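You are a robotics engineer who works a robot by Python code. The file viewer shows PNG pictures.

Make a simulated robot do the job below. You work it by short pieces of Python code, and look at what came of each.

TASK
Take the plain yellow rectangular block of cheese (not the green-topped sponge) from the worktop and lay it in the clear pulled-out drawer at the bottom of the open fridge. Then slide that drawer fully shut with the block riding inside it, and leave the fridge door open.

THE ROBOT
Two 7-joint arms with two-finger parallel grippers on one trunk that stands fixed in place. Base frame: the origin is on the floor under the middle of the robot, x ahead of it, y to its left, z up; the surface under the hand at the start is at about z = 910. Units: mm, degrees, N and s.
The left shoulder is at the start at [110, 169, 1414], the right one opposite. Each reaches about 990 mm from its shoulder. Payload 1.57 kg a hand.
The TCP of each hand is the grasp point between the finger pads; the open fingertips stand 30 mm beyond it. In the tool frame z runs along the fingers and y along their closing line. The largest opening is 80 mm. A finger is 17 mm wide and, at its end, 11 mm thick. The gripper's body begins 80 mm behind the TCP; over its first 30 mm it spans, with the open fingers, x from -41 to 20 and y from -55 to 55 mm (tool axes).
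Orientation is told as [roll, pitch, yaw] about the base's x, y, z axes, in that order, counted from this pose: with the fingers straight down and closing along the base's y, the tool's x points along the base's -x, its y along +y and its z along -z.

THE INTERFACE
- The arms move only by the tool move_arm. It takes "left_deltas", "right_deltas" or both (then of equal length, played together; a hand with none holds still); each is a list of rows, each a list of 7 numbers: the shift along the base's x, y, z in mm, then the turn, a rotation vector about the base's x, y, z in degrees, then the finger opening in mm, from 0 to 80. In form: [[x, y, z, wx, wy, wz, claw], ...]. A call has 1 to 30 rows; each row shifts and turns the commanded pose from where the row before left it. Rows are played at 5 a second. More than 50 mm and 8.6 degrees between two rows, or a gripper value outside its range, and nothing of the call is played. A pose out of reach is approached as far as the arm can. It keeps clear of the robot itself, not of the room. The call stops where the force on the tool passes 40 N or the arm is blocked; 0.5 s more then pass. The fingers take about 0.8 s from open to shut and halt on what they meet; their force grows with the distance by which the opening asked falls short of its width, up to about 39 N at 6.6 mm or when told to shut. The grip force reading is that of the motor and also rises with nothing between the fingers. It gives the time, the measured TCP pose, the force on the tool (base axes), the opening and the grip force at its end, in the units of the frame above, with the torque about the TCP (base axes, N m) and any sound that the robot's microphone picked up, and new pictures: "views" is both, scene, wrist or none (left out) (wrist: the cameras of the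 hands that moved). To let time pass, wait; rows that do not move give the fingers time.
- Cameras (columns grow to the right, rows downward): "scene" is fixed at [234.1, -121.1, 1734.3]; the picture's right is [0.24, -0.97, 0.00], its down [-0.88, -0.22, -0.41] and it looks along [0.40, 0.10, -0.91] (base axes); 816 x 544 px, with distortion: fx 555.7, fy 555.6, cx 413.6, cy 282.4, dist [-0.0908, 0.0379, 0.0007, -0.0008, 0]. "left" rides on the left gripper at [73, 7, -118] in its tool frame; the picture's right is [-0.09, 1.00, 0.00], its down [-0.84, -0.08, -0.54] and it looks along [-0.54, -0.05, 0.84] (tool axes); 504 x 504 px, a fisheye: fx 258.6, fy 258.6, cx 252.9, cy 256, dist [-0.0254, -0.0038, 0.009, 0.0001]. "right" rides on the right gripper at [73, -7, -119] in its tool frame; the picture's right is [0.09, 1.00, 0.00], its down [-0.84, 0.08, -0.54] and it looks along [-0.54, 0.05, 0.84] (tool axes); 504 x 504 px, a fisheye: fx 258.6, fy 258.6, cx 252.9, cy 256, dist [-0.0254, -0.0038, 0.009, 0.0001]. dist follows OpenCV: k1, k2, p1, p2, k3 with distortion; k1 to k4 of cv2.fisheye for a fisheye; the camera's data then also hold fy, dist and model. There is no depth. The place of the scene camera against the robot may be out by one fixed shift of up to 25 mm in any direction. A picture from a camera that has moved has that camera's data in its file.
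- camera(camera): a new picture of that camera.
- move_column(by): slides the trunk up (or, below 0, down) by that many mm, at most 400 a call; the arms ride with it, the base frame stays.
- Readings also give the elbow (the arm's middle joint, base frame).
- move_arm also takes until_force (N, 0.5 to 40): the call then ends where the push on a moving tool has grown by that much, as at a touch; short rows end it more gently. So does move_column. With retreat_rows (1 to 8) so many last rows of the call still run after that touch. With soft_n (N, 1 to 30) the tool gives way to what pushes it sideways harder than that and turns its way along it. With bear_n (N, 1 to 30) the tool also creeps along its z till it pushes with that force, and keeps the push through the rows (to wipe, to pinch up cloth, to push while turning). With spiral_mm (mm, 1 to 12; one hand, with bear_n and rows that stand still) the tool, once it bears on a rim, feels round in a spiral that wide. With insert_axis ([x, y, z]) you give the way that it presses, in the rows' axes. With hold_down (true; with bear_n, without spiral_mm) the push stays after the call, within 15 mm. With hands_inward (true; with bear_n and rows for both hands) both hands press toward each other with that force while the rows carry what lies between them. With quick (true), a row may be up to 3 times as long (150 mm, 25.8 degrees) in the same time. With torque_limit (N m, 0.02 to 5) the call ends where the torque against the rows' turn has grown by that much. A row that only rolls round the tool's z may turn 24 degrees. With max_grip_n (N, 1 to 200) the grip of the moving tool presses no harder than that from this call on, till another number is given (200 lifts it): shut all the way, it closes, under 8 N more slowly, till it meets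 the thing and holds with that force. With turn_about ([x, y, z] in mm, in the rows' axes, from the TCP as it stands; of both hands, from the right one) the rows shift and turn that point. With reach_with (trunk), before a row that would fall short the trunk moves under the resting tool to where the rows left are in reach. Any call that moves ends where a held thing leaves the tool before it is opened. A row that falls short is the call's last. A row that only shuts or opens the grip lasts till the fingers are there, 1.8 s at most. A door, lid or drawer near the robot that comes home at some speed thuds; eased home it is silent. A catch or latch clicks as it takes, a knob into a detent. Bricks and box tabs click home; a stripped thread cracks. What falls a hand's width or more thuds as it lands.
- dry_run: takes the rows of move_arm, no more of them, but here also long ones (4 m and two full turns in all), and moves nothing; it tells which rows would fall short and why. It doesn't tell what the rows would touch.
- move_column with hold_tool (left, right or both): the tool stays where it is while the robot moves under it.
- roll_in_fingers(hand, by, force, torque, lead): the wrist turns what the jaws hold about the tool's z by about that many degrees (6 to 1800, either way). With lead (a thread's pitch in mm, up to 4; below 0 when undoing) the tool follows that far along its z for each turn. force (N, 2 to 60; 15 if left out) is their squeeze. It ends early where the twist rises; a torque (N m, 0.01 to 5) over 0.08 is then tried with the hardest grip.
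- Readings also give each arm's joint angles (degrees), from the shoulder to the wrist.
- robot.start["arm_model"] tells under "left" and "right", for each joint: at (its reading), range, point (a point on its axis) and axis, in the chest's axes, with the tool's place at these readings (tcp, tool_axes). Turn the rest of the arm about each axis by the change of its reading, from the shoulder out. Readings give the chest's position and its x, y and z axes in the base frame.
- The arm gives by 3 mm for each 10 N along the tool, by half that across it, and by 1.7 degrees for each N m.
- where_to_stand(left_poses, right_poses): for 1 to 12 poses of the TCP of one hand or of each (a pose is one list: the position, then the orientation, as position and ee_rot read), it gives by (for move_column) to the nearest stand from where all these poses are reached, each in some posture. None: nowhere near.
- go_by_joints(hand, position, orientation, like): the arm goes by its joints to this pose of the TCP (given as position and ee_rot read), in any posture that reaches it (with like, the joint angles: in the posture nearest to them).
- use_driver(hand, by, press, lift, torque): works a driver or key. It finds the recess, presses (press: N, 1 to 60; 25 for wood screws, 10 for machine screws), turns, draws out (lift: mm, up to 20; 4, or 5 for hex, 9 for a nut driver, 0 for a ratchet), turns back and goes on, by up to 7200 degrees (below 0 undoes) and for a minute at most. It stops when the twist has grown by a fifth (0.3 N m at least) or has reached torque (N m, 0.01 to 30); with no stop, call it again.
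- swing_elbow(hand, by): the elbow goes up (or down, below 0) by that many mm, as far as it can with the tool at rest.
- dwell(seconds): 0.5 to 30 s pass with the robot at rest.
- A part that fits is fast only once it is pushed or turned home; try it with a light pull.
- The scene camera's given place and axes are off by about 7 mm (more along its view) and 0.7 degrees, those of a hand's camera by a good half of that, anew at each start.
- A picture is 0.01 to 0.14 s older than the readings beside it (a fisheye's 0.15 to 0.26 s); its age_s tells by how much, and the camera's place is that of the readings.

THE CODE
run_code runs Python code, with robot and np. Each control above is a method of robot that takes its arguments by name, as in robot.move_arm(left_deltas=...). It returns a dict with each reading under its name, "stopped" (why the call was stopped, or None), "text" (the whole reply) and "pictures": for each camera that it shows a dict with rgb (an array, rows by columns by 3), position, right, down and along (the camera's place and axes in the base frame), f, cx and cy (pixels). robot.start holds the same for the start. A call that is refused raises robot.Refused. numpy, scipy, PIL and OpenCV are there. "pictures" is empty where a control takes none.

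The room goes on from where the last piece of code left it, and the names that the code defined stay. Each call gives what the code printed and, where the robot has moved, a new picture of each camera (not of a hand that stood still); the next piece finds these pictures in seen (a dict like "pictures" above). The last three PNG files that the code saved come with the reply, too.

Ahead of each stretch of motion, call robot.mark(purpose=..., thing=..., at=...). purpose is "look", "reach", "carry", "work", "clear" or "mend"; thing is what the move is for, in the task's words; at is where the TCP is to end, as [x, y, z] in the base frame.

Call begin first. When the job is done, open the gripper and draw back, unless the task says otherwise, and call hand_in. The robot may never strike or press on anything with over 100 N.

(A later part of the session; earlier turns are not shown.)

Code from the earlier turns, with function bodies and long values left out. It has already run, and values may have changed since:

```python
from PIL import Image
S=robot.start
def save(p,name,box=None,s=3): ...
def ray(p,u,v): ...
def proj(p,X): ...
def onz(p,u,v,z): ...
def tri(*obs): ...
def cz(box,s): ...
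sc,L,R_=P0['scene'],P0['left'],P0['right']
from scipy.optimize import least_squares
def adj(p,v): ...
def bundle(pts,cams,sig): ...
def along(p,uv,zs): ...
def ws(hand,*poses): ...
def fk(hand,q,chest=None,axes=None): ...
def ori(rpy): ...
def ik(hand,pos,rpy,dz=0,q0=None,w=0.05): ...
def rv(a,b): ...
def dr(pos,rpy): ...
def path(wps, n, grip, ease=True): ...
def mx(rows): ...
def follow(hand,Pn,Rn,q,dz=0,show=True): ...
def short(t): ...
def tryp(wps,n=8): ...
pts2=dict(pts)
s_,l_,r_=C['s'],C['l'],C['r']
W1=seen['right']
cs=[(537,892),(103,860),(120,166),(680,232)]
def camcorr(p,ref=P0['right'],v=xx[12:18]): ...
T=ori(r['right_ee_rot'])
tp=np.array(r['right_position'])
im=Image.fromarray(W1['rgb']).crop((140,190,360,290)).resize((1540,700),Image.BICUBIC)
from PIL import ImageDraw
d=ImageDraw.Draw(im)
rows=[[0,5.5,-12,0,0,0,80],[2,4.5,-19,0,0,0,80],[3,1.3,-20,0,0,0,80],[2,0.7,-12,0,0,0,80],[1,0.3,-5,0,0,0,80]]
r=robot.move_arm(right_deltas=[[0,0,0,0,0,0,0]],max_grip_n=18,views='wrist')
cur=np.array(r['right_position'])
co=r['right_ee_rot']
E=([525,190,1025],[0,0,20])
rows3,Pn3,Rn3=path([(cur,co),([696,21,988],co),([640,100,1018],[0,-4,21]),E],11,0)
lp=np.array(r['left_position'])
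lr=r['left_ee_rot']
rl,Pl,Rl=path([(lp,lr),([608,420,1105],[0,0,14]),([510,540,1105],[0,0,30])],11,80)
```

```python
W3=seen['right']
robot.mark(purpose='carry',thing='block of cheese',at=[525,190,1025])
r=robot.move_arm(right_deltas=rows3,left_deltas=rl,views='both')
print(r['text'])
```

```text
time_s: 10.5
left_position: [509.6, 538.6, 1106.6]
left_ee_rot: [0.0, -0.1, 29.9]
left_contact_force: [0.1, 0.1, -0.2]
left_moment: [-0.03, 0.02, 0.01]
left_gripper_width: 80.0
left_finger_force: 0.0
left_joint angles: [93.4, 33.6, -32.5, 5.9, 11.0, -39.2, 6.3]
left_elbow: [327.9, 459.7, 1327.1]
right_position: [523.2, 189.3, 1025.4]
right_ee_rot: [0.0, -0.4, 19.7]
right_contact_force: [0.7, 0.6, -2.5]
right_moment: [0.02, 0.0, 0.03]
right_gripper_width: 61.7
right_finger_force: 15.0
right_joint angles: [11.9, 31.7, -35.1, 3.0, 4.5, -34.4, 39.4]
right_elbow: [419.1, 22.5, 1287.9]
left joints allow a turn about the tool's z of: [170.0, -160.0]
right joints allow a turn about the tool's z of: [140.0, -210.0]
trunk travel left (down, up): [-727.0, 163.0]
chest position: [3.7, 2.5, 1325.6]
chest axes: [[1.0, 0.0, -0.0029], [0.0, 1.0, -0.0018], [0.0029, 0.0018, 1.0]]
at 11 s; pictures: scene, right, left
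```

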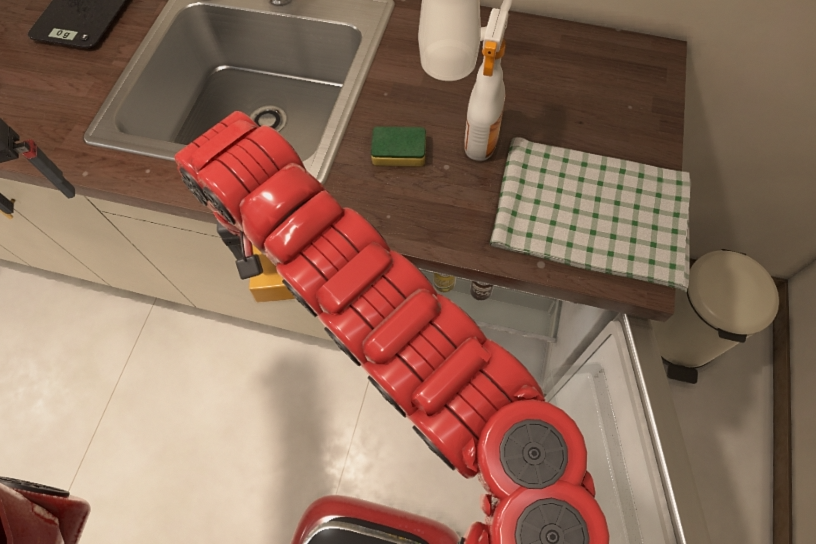

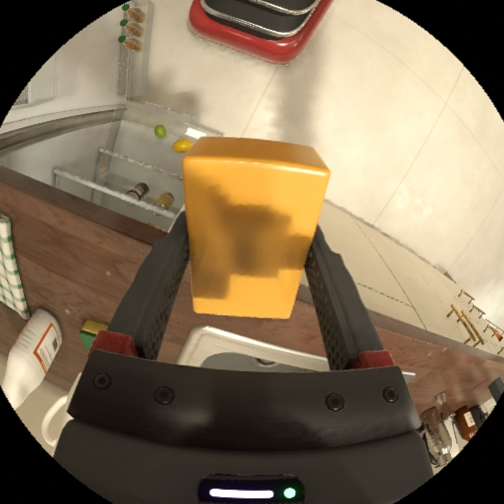

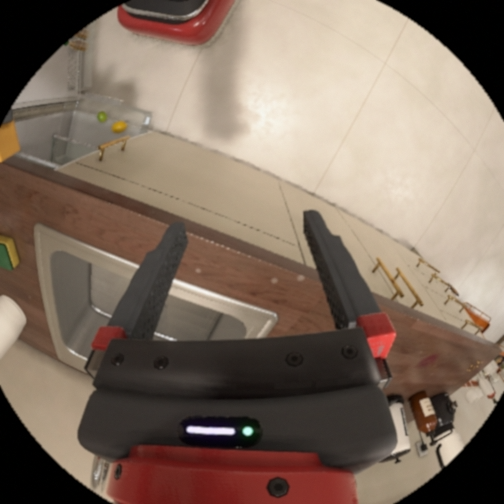

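```python
W4=seen['right'];L4=seen['left'];S4=seen['scene']
print(along(s_,(240,112),[1240,1290,1330]),along(s_,(180,155),[1240,1290,1330]),along(s_,(285,138),[1290,1330]))
print(fk('right',r['right_joint angles'],r['chest position'],r['chest axes'])[0])
print(fk('left',r['left_joint angles'],r['chest position'],r['chest axes'])[0])
save(W4,'a.png',(0,0,240,260),4.5)
```

```text
[[602.0, 197.0, 1240.0], [564.0, 166.0, 1290.0], [534.0, 141.0, 1330.0]] [[530.0, 240.0, 1240.0], [500.0, 204.0, 1290.0], [476.0, 176.0, 1330.0]] [[543.0, 109.0, 1290.0], [515.0, 89.0, 1330.0]]
[[ 109.  -166.8 1411.5]
 [ 197.6 -185.7 1265.4]
 [ 311.  -194.3 1275.6]
 [ 430.3    1.7 1294.5]
 [ 458.7   49.8 1308. ]
 [ 525.7  161.5 1244.4]
 [ 526.4  161.5 1184.4]
 [ 528.2  161.8 1029.4]]
[[ 109.   171.9 1411. ]
 [ 104.2  254.8 1253.2]
 [ 126.3  362.1 1273.2]
 [ 325.1  460.7 1327.8]
 [ 371.8  481.1 1354.6]
 [ 500.5  537.4 1323.1]
 [ 500.7  537.5 1263.1]
 [ 501.1  537.5 1108.1]]
at 11 s; pictures: a.png
```

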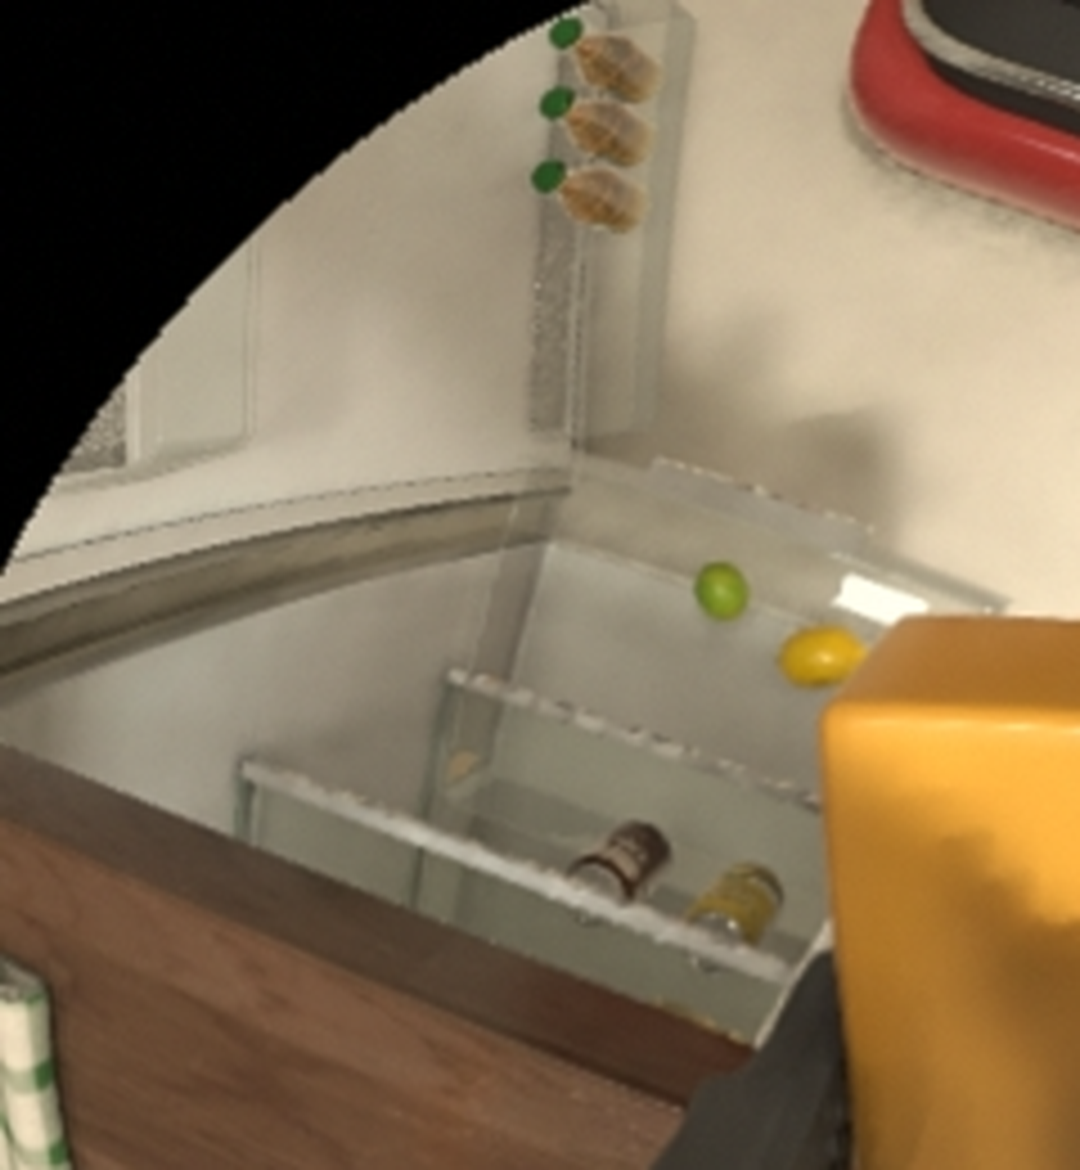

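```python
robot.mark(purpose='carry',thing='block of cheese',at=[523,189,300])
r=robot.move_column(by=-400)
print(r['text'])
```

```text
time_s: 15.8
left_position: [509.5, 537.6, 708.1]
left_ee_rot: [0.0, -0.1, 29.9]
left_contact_force: [1.0, -0.4, 0.4]
left_moment: [-0.02, 0.02, 0.03]
left_gripper_width: 80.0
left_finger_force: 0.0
left_joint angles: [93.1, 33.9, -32.4, 5.6, 11.8, -39.0, 6.4]
left_elbow: [329.4, 458.5, 929.3]
right_position: [521.4, 189.5, 626.3]
right_ee_rot: [0.0, -0.3, 19.7]
right_contact_force: [-0.6, 0.3, -3.0]
right_moment: [0.0, -0.01, 0.02]
right_gripper_width: 61.7
right_finger_force: 15.1
right_joint angles: [11.5, 31.8, -34.8, 2.8, 4.9, -34.3, 39.4]
right_elbow: [417.0, 18.9, 884.7]
trunk travel left (down, up): [-327.0, 563.0]
chest position: [3.1, 1.1, 926.6]
chest axes: [[1.0, 0.0, -0.0029], [0.0, 1.0, -0.0018], [0.0029, 0.0018, 1.0]]
at 16 s; pictures: scene, right, left
```

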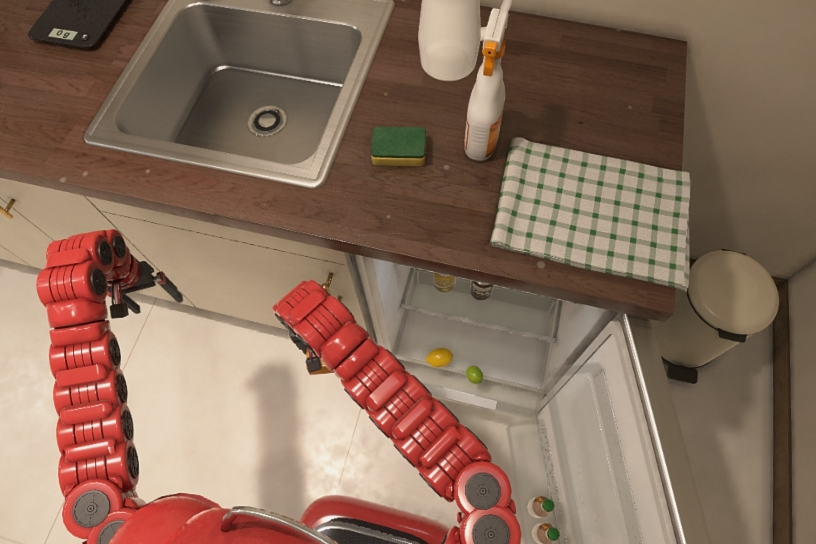

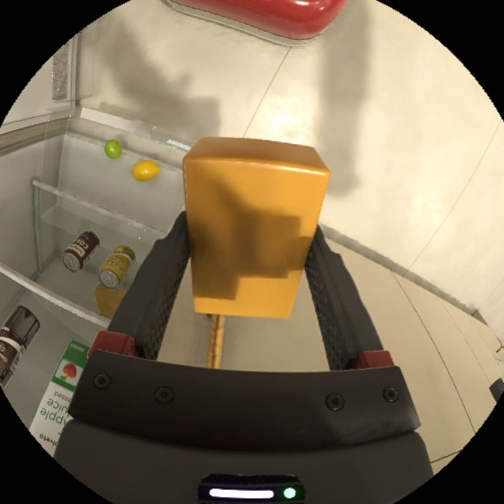

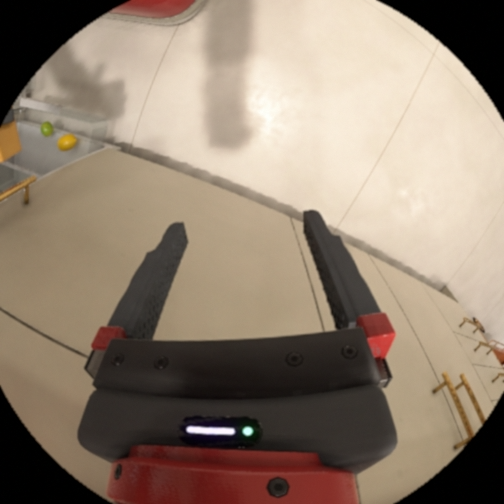

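```python
W5=seen['right'];L5=seen['left'];S5=seen['scene']
r=robot.move_column(by=-325)
print(r['text'])
```

```text
time_s: 20.2
left_position: [508.6, 537.6, 381.7]
left_ee_rot: [0.0, -0.1, 29.9]
left_contact_force: [-0.2, 1.0, -0.2]
left_moment: [-0.03, 0.01, -0.02]
left_gripper_width: 80.0
left_finger_force: 0.1
left_joint angles: [93.1, 33.8, -32.4, 5.7, 11.3, -39.0, 6.3]
left_elbow: [328.1, 456.4, 605.8]
right_position: [520.1, 190.4, 301.6]
right_ee_rot: [0.0, -0.4, 19.7]
right_contact_force: [-0.5, 0.1, -1.8]
right_moment: [0.04, 0.0, 0.0]
right_gripper_width: 61.7
right_finger_force: 15.1
right_joint angles: [11.6, 31.5, -34.8, 3.0, 4.0, -34.4, 39.3]
right_elbow: [417.5, 20.6, 560.7]
trunk travel left (down, up): [-2.0, 888.0]
chest position: [1.1, 0.5, 602.2]
chest axes: [[1.0, 0.0, -0.0029], [0.0, 1.0, -0.0018], [0.0029, 0.0018, 1.0]]
at 20 s; pictures: scene, right, left
```

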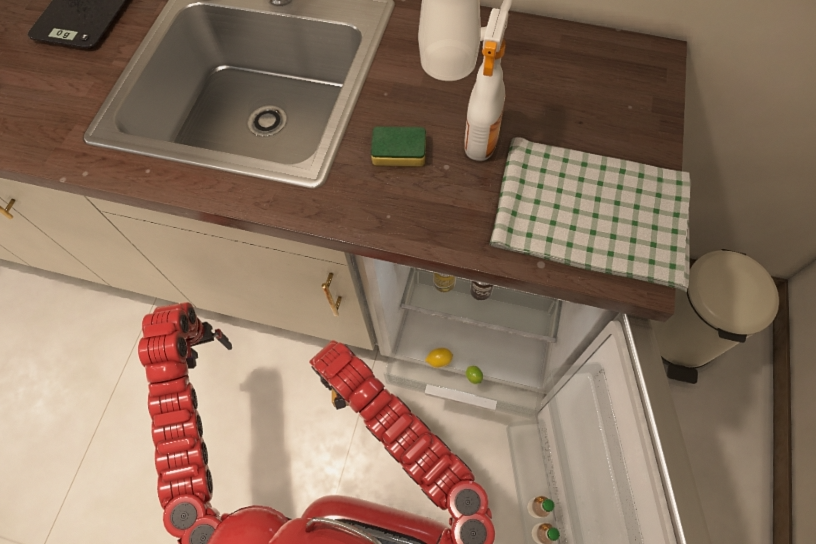

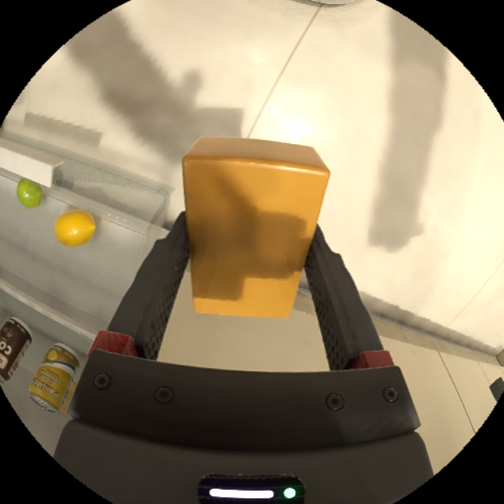

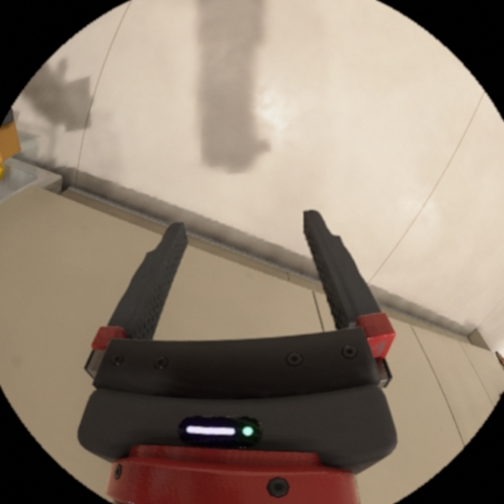

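```python
W6=seen['right'];L6=seen['left'];S6=seen['scene']
def savec(p,name,box,s,lo=70,g=1.6):
    im=np.clip((p['rgb'].astype(float)-lo)*g,0,255).astype(np.uint8)
    im=Image.fromarray(im).crop(box);im.resize((int(im.width*s),int(im.height*s)),Image.BICUBIC).save(name)
savec(W6,'a.png',(0,100,200,360),5,70,1.4)
savec(W5,'b.png',(0,70,220,340),5,50,1.5)
savec(S6,'c.png',(350,260,640,480),5,70,1.6)
```

```text
at 20 s; pictures: a.png, b.png, c.png
```

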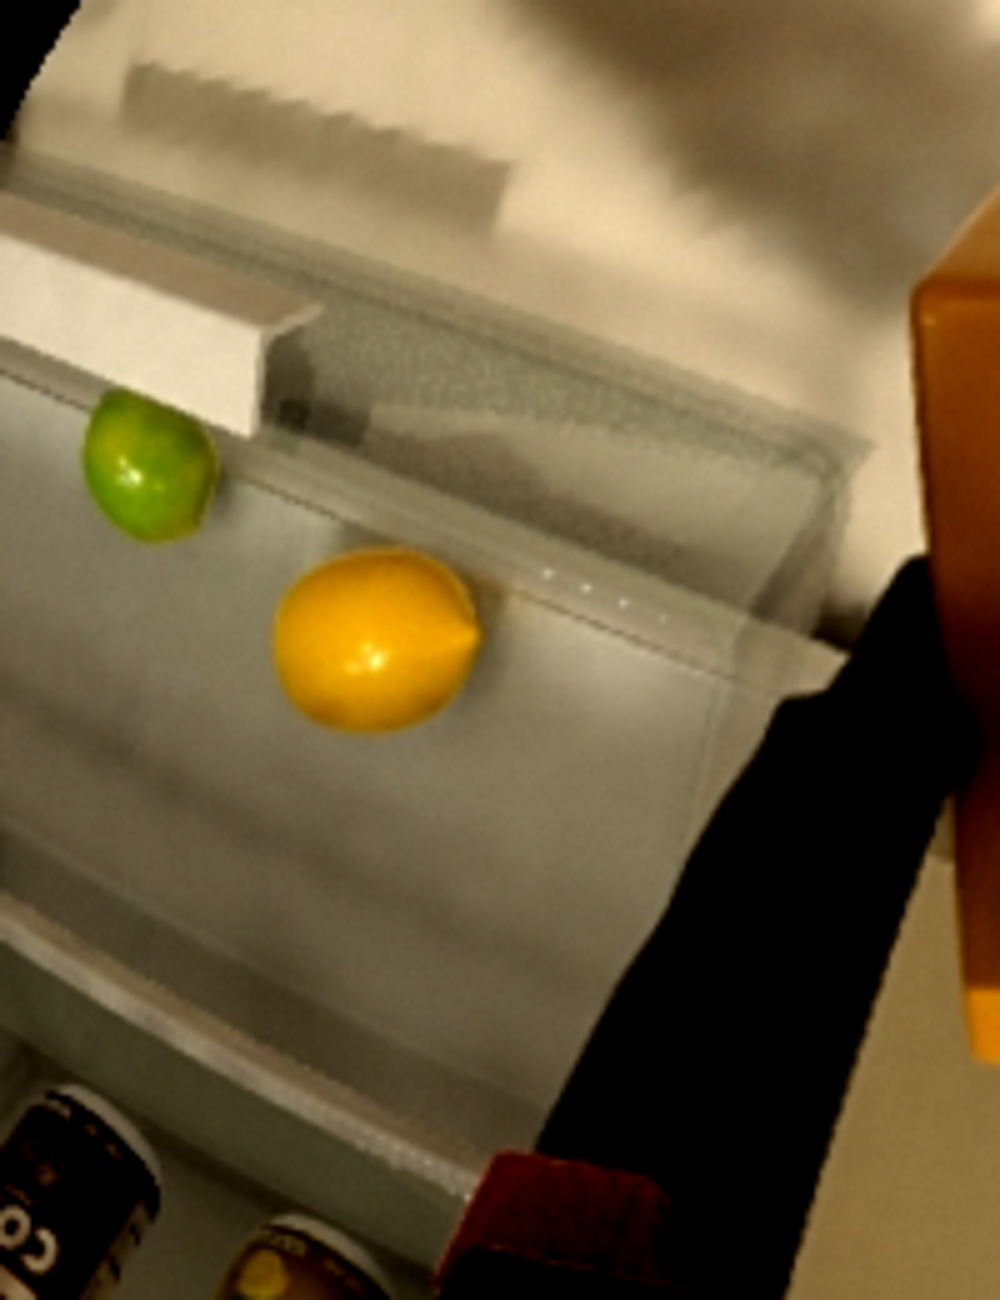

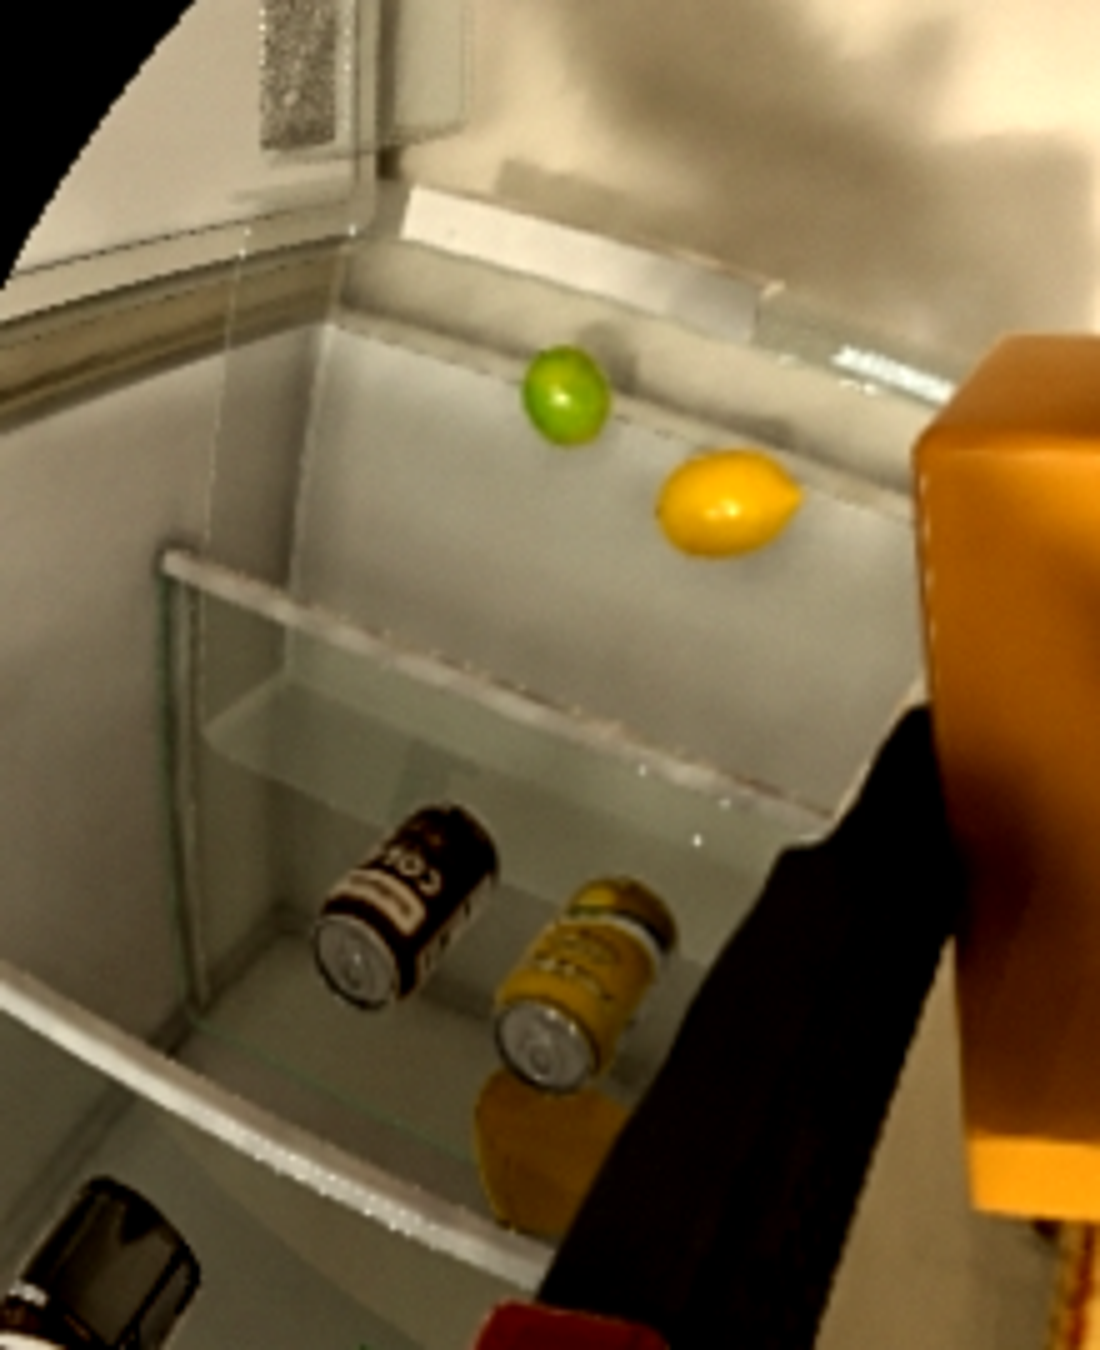

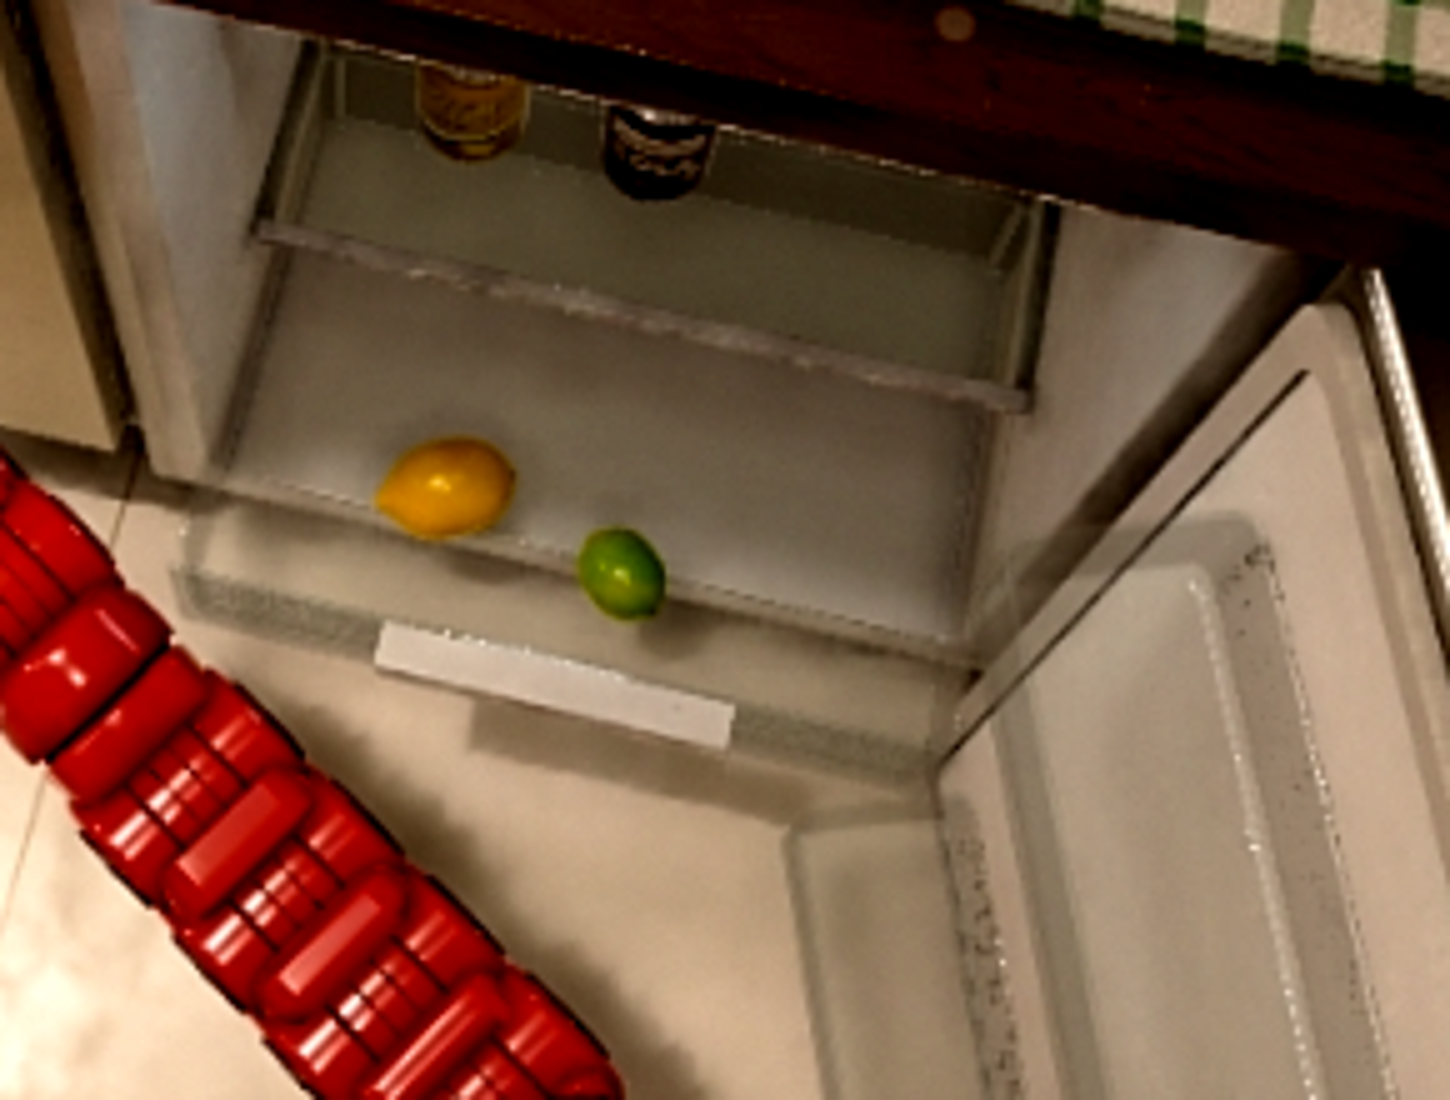

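```python
w6=cz((0,100),5);w5=cz((0,70),5);s6=cz((350,260),5);w4=cz((0,0),4.5);w1=cz((200,115),6);w1b=cz((120,0),5)
pts3={k:dict(v) for k,v in pts2.items() if k not in('hL','hR','cab_p1')}
for k,c in zip(('c_farL','c_farR','c_nearR','c_nearL'),cs): pts3[k]['w1']=w1(*c)
pts3['spot']['w1']=(140+436/7,190+505/7);pts3['spot2']['w1']=(140+1281/7,190+81/7)
pts3['lemon'].update(w6=w6(375,640),w5=w5(728,503),w4=w4(822,656))
pts3['lime'].update(w6=w6(150,465),w5=w5(567,396),w4=w4(722,591))
pts3['cap1']['w4']=w4(549,176);pts3['cap2']['w4']=w4(556,103);pts3['cap3']['w4']=w4(565,33)
pts3['h_oL']=dict(w6=w6(265,337),w5=w5(762,293),s=s6(374,665))
pts3['h_fL']=dict(w6=w6(252,435),w5=w5(754,340),s=s6(383,623))
pts3['h_lip']=dict(w6=w6(322,307),w5=w5(785,283))
pts3['h_oR']=dict(w5=w5(413,187),s=s6(728,748),w1=w1b(463,211))
pts3['h_fR']=dict(w5=w5(403,238),s=s6(735,707),w1=w1b(450,239))
pts3['shelfR']=dict(w5=w5(165,560),s=s6(1027,403),w4=w4(450,676))
pts3['backRb']=dict(w5=w5(285,672),s=s6(995,262))
pts3['FLb']=dict(w6=w6(875,443),s=s6(170,567))
allc=dict(s=sc,l=L,r=R_,w1=W1,w4=W4,w5=W5,w6=W6)
def adjc(p,v):
    B=np.array([p['right'],p['down'],p['along']]).T
    return adj(p,np.r_[B@v[:3],B@v[3:6]])
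def bundle2(pts,cams):
    names=list(pts);cn=list(cams);grp={c:(0 if c=='s' else 1 if c=='l' else 2) for c in cn}
    X0=[tri(*[(cams[c],*uv) for c,uv in pts[n].items()])[0] for n in names];n0=18+6*len(cn)
    def mk(x): return {c:adjc(cams[c],x[6*grp[c]:6*grp[c]+6]+x[18+6*i:24+6*i]) for i,c in enumerate(cn)}
    def f(x):
        C=mk(x);X=x[n0:].reshape(-1,3);r=[]
        for n,Xi in zip(names,X):
            for c,uv in pts[n].items(): r+=list((proj(C[c],Xi)-uv)/0.5)
        for g,(a,b) in enumerate([(14,.6),(3,.4),(3,.4)]): r+=list(x[6*g:6*g+3]/a)+list(x[6*g+3:6*g+6]/b)
        for i in range(len(cn)): r+=list(x[18+6*i:21+6*i]/1.5)+list(x[21+6*i:24+6*i]/.15)
        return np.array(r)
    s=least_squares(f,np.r_[np.zeros(n0),np.ravel(X0)],loss='soft_l1',x_scale='jac',max_nfev=40)
    C=mk(s.x);X=dict(zip(names,s.x[n0:].reshape(-1,3)))
    print(s.x[:18].reshape(3,6))
    for n in names: print(n,X[n].round(1),{c:float(np.linalg.norm(proj(C[c],X[n])-uv).round(1)) for c,uv in pts[n].items()})
    return C,X,s.x
C,X,x3=bundle2(pts3,allc)
```

```text
[[-12.9   1.    4.6  -0.4  -0.8   0.4]
 [ -0.2   0.4 -12.3  -0.3  -0.1   0.4]
 [ -0.2  -1.7   3.3  -0.   -0.1  -0. ]]
c_farL [742.6  55.5 954.5] {'s': 0.3, 'l': 0.5, 'r': 0.3, 'w1': 0.3}
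c_farR [767.2  -3.1 953.1] {'s': 0.2, 'l': 0.2, 'r': 0.6, 'w1': 0.2}
c_nearR [671.1 -40.1 953.8] {'s': 0.3, 'l': 0.4, 'r': 0.2, 'w1': 0.2}
c_nearL [649.4  19.2 952.3] {'s': 0.5, 'l': 0.6, 'r': 0.5, 'w1': 0.2}
c_nearLb [649.   17.8 916. ] {'s': 0.4, 'l': 0.1, 'r': 0.4}
c_nearRb [671.5 -39.7 916.4] {'s': 0.1, 'r': 0.1}
spot [813.5  -7.5 915. ] {'s': 0.2, 'l': 0.1, 'r': 0.4, 'w1': 0.3}
spot2 [691.   66.3 914.4] {'s': 0.1, 'l': 0.7, 'w1': 0.3}
lemon [705.6 -39.6 110.5] {'s': 0.1, 'l': 0.3, 'w6': 0.2, 'w5': 0.2, 'w4': 0.1}
lime [ 680.  -153.2  106.6] {'s': 0.2, 'l': 0.2, 'w6': 0.2, 'w5': 0.1, 'w4': 0.1}
cap1 [ 354.7 -398.   249.6] {'s': 0.2, 'l': 0.1, 'r': 0.3, 'w4': 0.2}
cap2 [ 291.7 -420.1  251.4] {'l': 0.1, 'r': 0.0, 'w4': 0.1}
cap3 [ 228.9 -441.4  253. ] {'l': 0.1, 'r': 0.0, 'w4': 0.1}
cab_top [628.2 200.4 687.1] {'s': 0.4, 'l': 0.2, 'r': 0.3}
cab_bot [628.6 198.8 521.1] {'s': 0.3, 'l': 0.2, 'r': 0.3}
cab_p2 [666.4 199.1 541.8] {'s': 0.1, 'l': 0.1}
h_oL [572.7 -27.5 193.8] {'w6': 0.1, 'w5': 0.6, 's': 0.5}
h_fL [594.7 -25.4 197.8] {'w6': 0.1, 'w5': 0.9, 's': 0.4}
h_lip [570.3 -25.4 174.9] {'w6': 0.1, 'w5': 0.2}
h_oR [ 571.1 -227.3  198.9] {'w5': 0.2, 's': 0.1, 'w1': 0.1}
h_fR [ 595.1 -226.3  198.8] {'w5': 0.5, 's': 0.2, 'w1': 0.3}
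shelfR [ 801.8 -354.8  217.8] {'w5': 0.1, 's': 0.4, 'w4': 0.5}
backRb [ 929.7 -341.7  100.4] {'w5': 1.2, 's': 0.8}
FLb [593.4 103.8  87.9] {'w6': 0.3, 's': 10.2}
at 20 s; pictures: none, as the robot has not moved
```

```python
def onx(p,uv,x):
    o,d=ray(p,*uv);return (o+d*(x-o[0])/d[0]).round(0)
def ony(p,uv,y):
    o,d=ray(p,*uv);return (o+d*(y-o[1])/d[1]).round(0)
print('front top edge',[onx(C['w6'],w6(*uv),597) for uv in[(400,480),(600,565),(740,625),(800,640)]])
print('front top (scene)',[onx(C['s'],s6(*uv),597) for uv in[(185,610),(850,765),(925,785)]],'bottom',[onx(C['s'],s6(*uv),597) for uv in[(172,567),(850,735),(935,755)]])
print('right wall top',[ony(C['w5'],w5(*uv),-341) for uv in[(245,230),(225,370),(207,520),(205,735)]])
print('right wall bottom',[ony(C['w5'],w5(*uv),-341) for uv in[(352,230),(325,330),(295,560),(285,672)]])
print('upper shelf',tri((C['w4'],*w4(243,768)),(C['w5'],*w5(0,975))),onx(C['w4'],w4(243,768),802),onx(C['w5'],w5(0,975),802),onx(C['w5'],w5(500,1260),802))
print('upper bin',[ony(C['w4'],w4(*uv),y) for uv,y in[((248,437),-275),((248,437),-285),((128,465),-360),((60,487),-360)]])
print('fridge floor edge',tri((C['w5'],*w5(333,315)),(C['s'],*s6(975,645))))
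def box(x0,x1,y0,y1,z0,z1):
    c=[[x,y,z] for x in(x0,x1) for y in(y0,y1) for z in(z0,z1)]
    return [(c[i],c[j]) for i in range(8) for j in range(i) if bin(i^j).count('1')==1]
def overlay(p,img,segs,name,bx,s):
    im=Image.fromarray(img).crop(bx);im=im.resize((int(im.width*s),int(im.height*s)),Image.BICUBIC);d=ImageDraw.Draw(im)
    for a,b in segs:
        for t in np.linspace(0,1,25):
            u=(proj(p,np.array(a)*(1-t)+np.array(b)*t)-bx[:2]+.5)*s;d.ellipse([u[0]-1.5,u[1]-1.5,u[0]+1.5,u[1]+1.5],fill='red')
    im.save(name)
segs=box(596,932,-343,92,82,205)
overlay(C['w5'],W5['rgb'],segs,'a.png',(0,70,220,280),5)
overlay(C['w6'],W6['rgb'],segs,'b.png',(0,100,200,340),4.5)
overlay(C['s'],S6['rgb'],segs,'c.png',(350,260,600,450),5)
```

```text
front top edge [array([597.,  14., 189.]), array([597.,  70., 191.]), array([597., 105., 192.]), array([597., 117., 189.])]
front top (scene) [array([597.,  95., 102.]), array([ 597., -305.,  114.]), array([ 597., -350.,  109.])] bottom [array([597.,  96., 200.]), array([ 597., -293.,  187.]), array([ 597., -341.,  187.])]
right wall top [array([ 614., -341.,  195.]), array([ 693., -341.,  193.]), array([ 781., -341.,  196.]), array([ 927., -341.,  191.])]
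right wall bottom [array([ 627., -341.,   94.]), array([ 688., -341.,  101.]), array([ 842., -341.,  100.]), array([ 924., -341.,  102.])]
upper shelf (array([ 843. , -308. ,  481.1]), [68.7, 68.7]) [ 802. -354.  514.] [ 802. -179.  509.] [802.  57. 514.]
upper bin [array([ 551., -275.,  656.]), array([ 553., -285.,  645.]), array([ 577., -360.,  663.]), array([ 582., -360.,  712.])]
fridge floor edge (array([ 697.6, -373.9,   53.7]), [3.1, 3.1])
at 20 s; pictures: a.png, b.png, c.png
```

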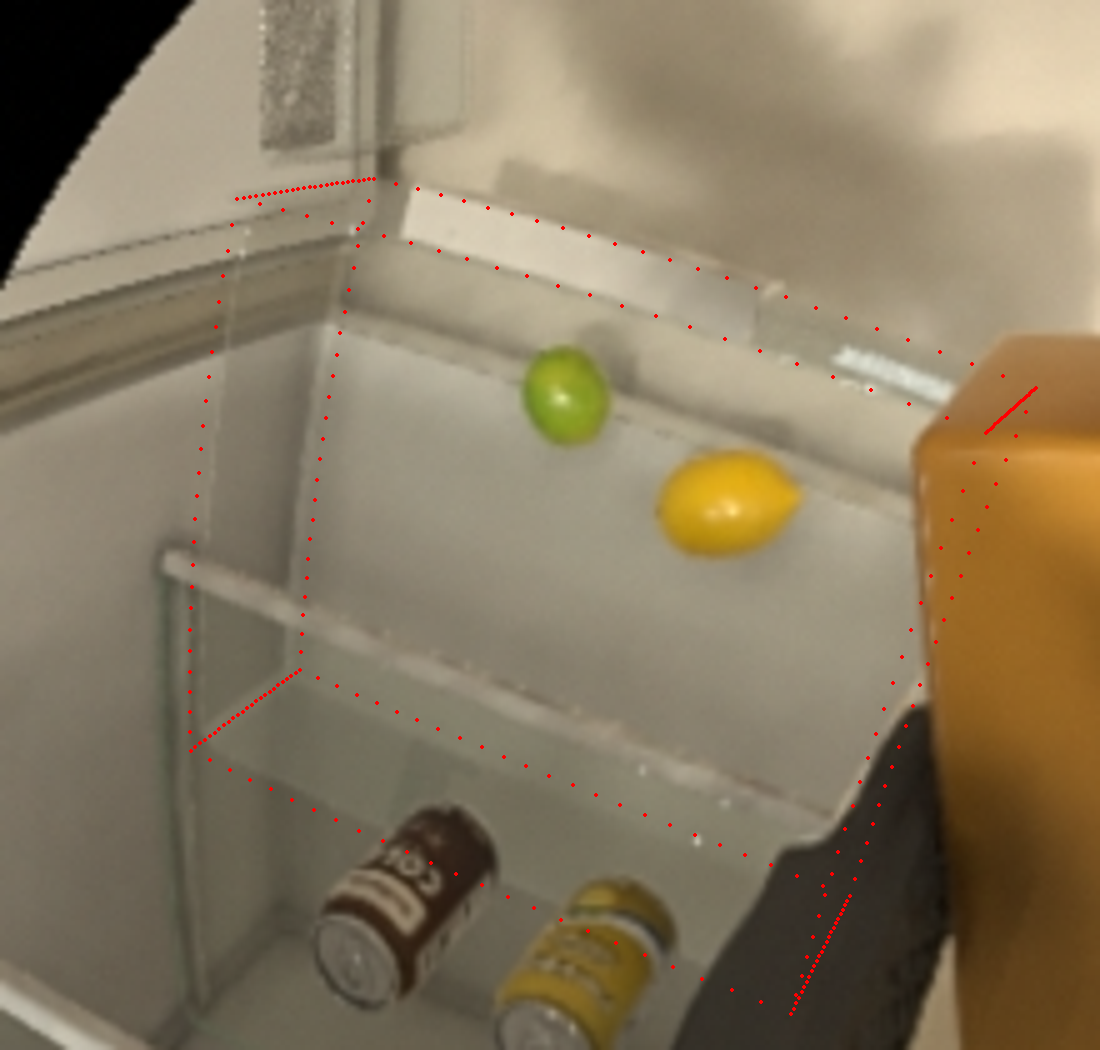

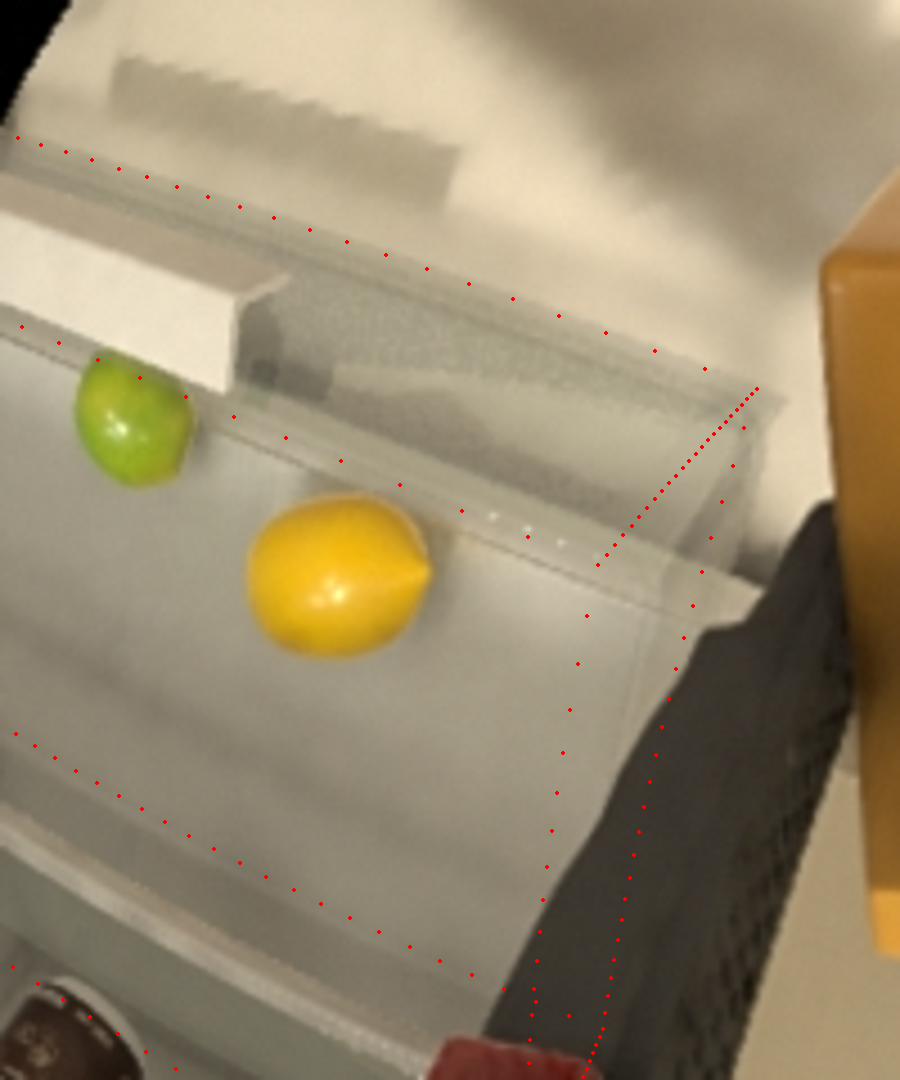

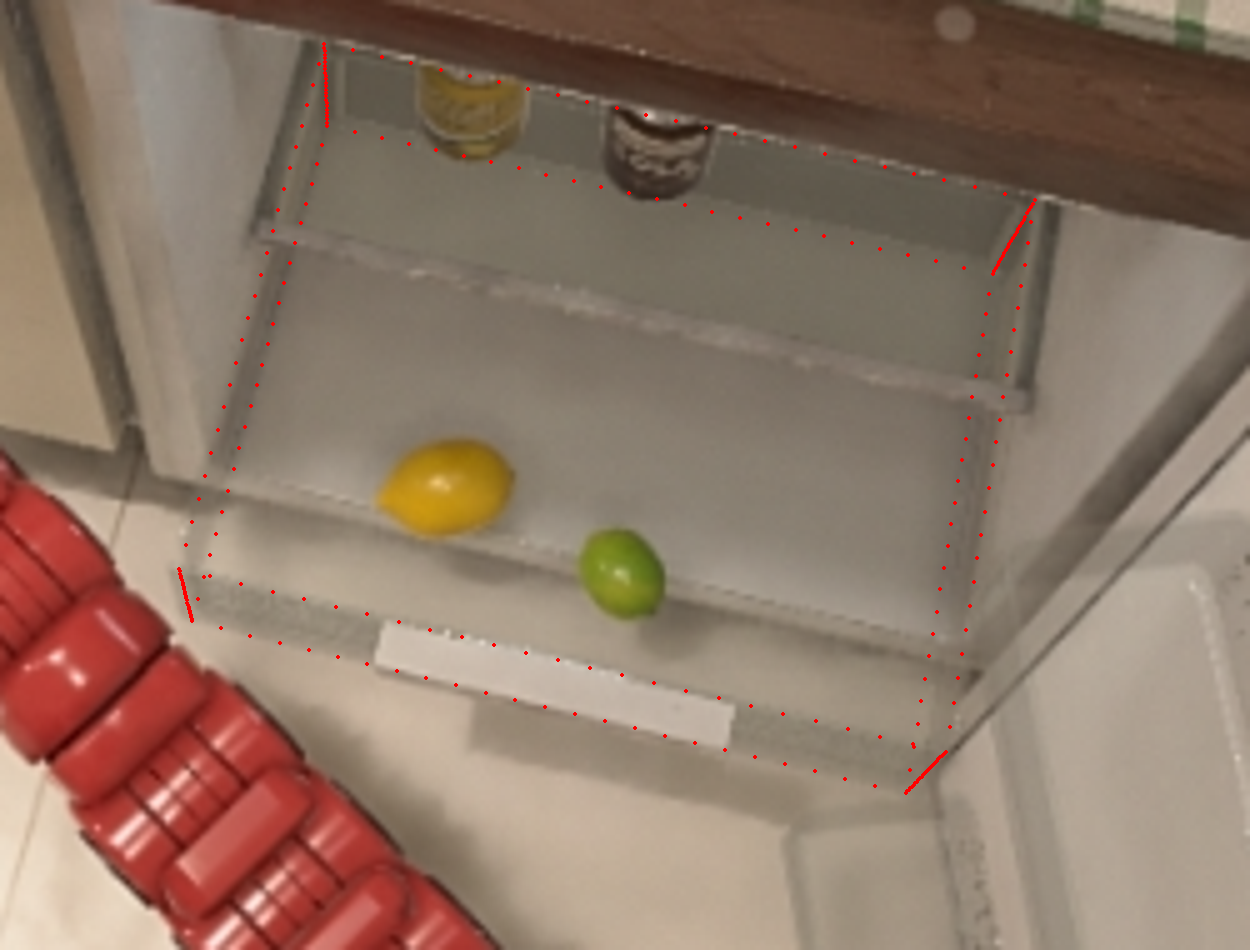

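```python
Tl=ori(S['left_ee_rot']);pl=np.array(S['left_position'])
def camsegs(T,p,sg):
    c=np.array([73,7*sg,-118.]);rt=np.array([-.09*sg,1,0]);dn=np.array([-.84,-.08*sg,-.54]);al=np.array([-.54,-.05*sg,.84])
    return [tuple(p+T@(c+v[0]*rt+v[1]*dn+v[2]*al) for v in e) for e in box(-16,16,-16,16,-28,0)]
overlay(C['s'],sc['rgb'],camsegs(Tl,pl,1),'a.png',(120,30,300,180),6)
save(sc,'b.png',(120,30,300,180),6)
save(S5,'c.png',(70,230,200,340),8)
```

```text
at 20 s; pictures: a.png, b.png, c.png
```

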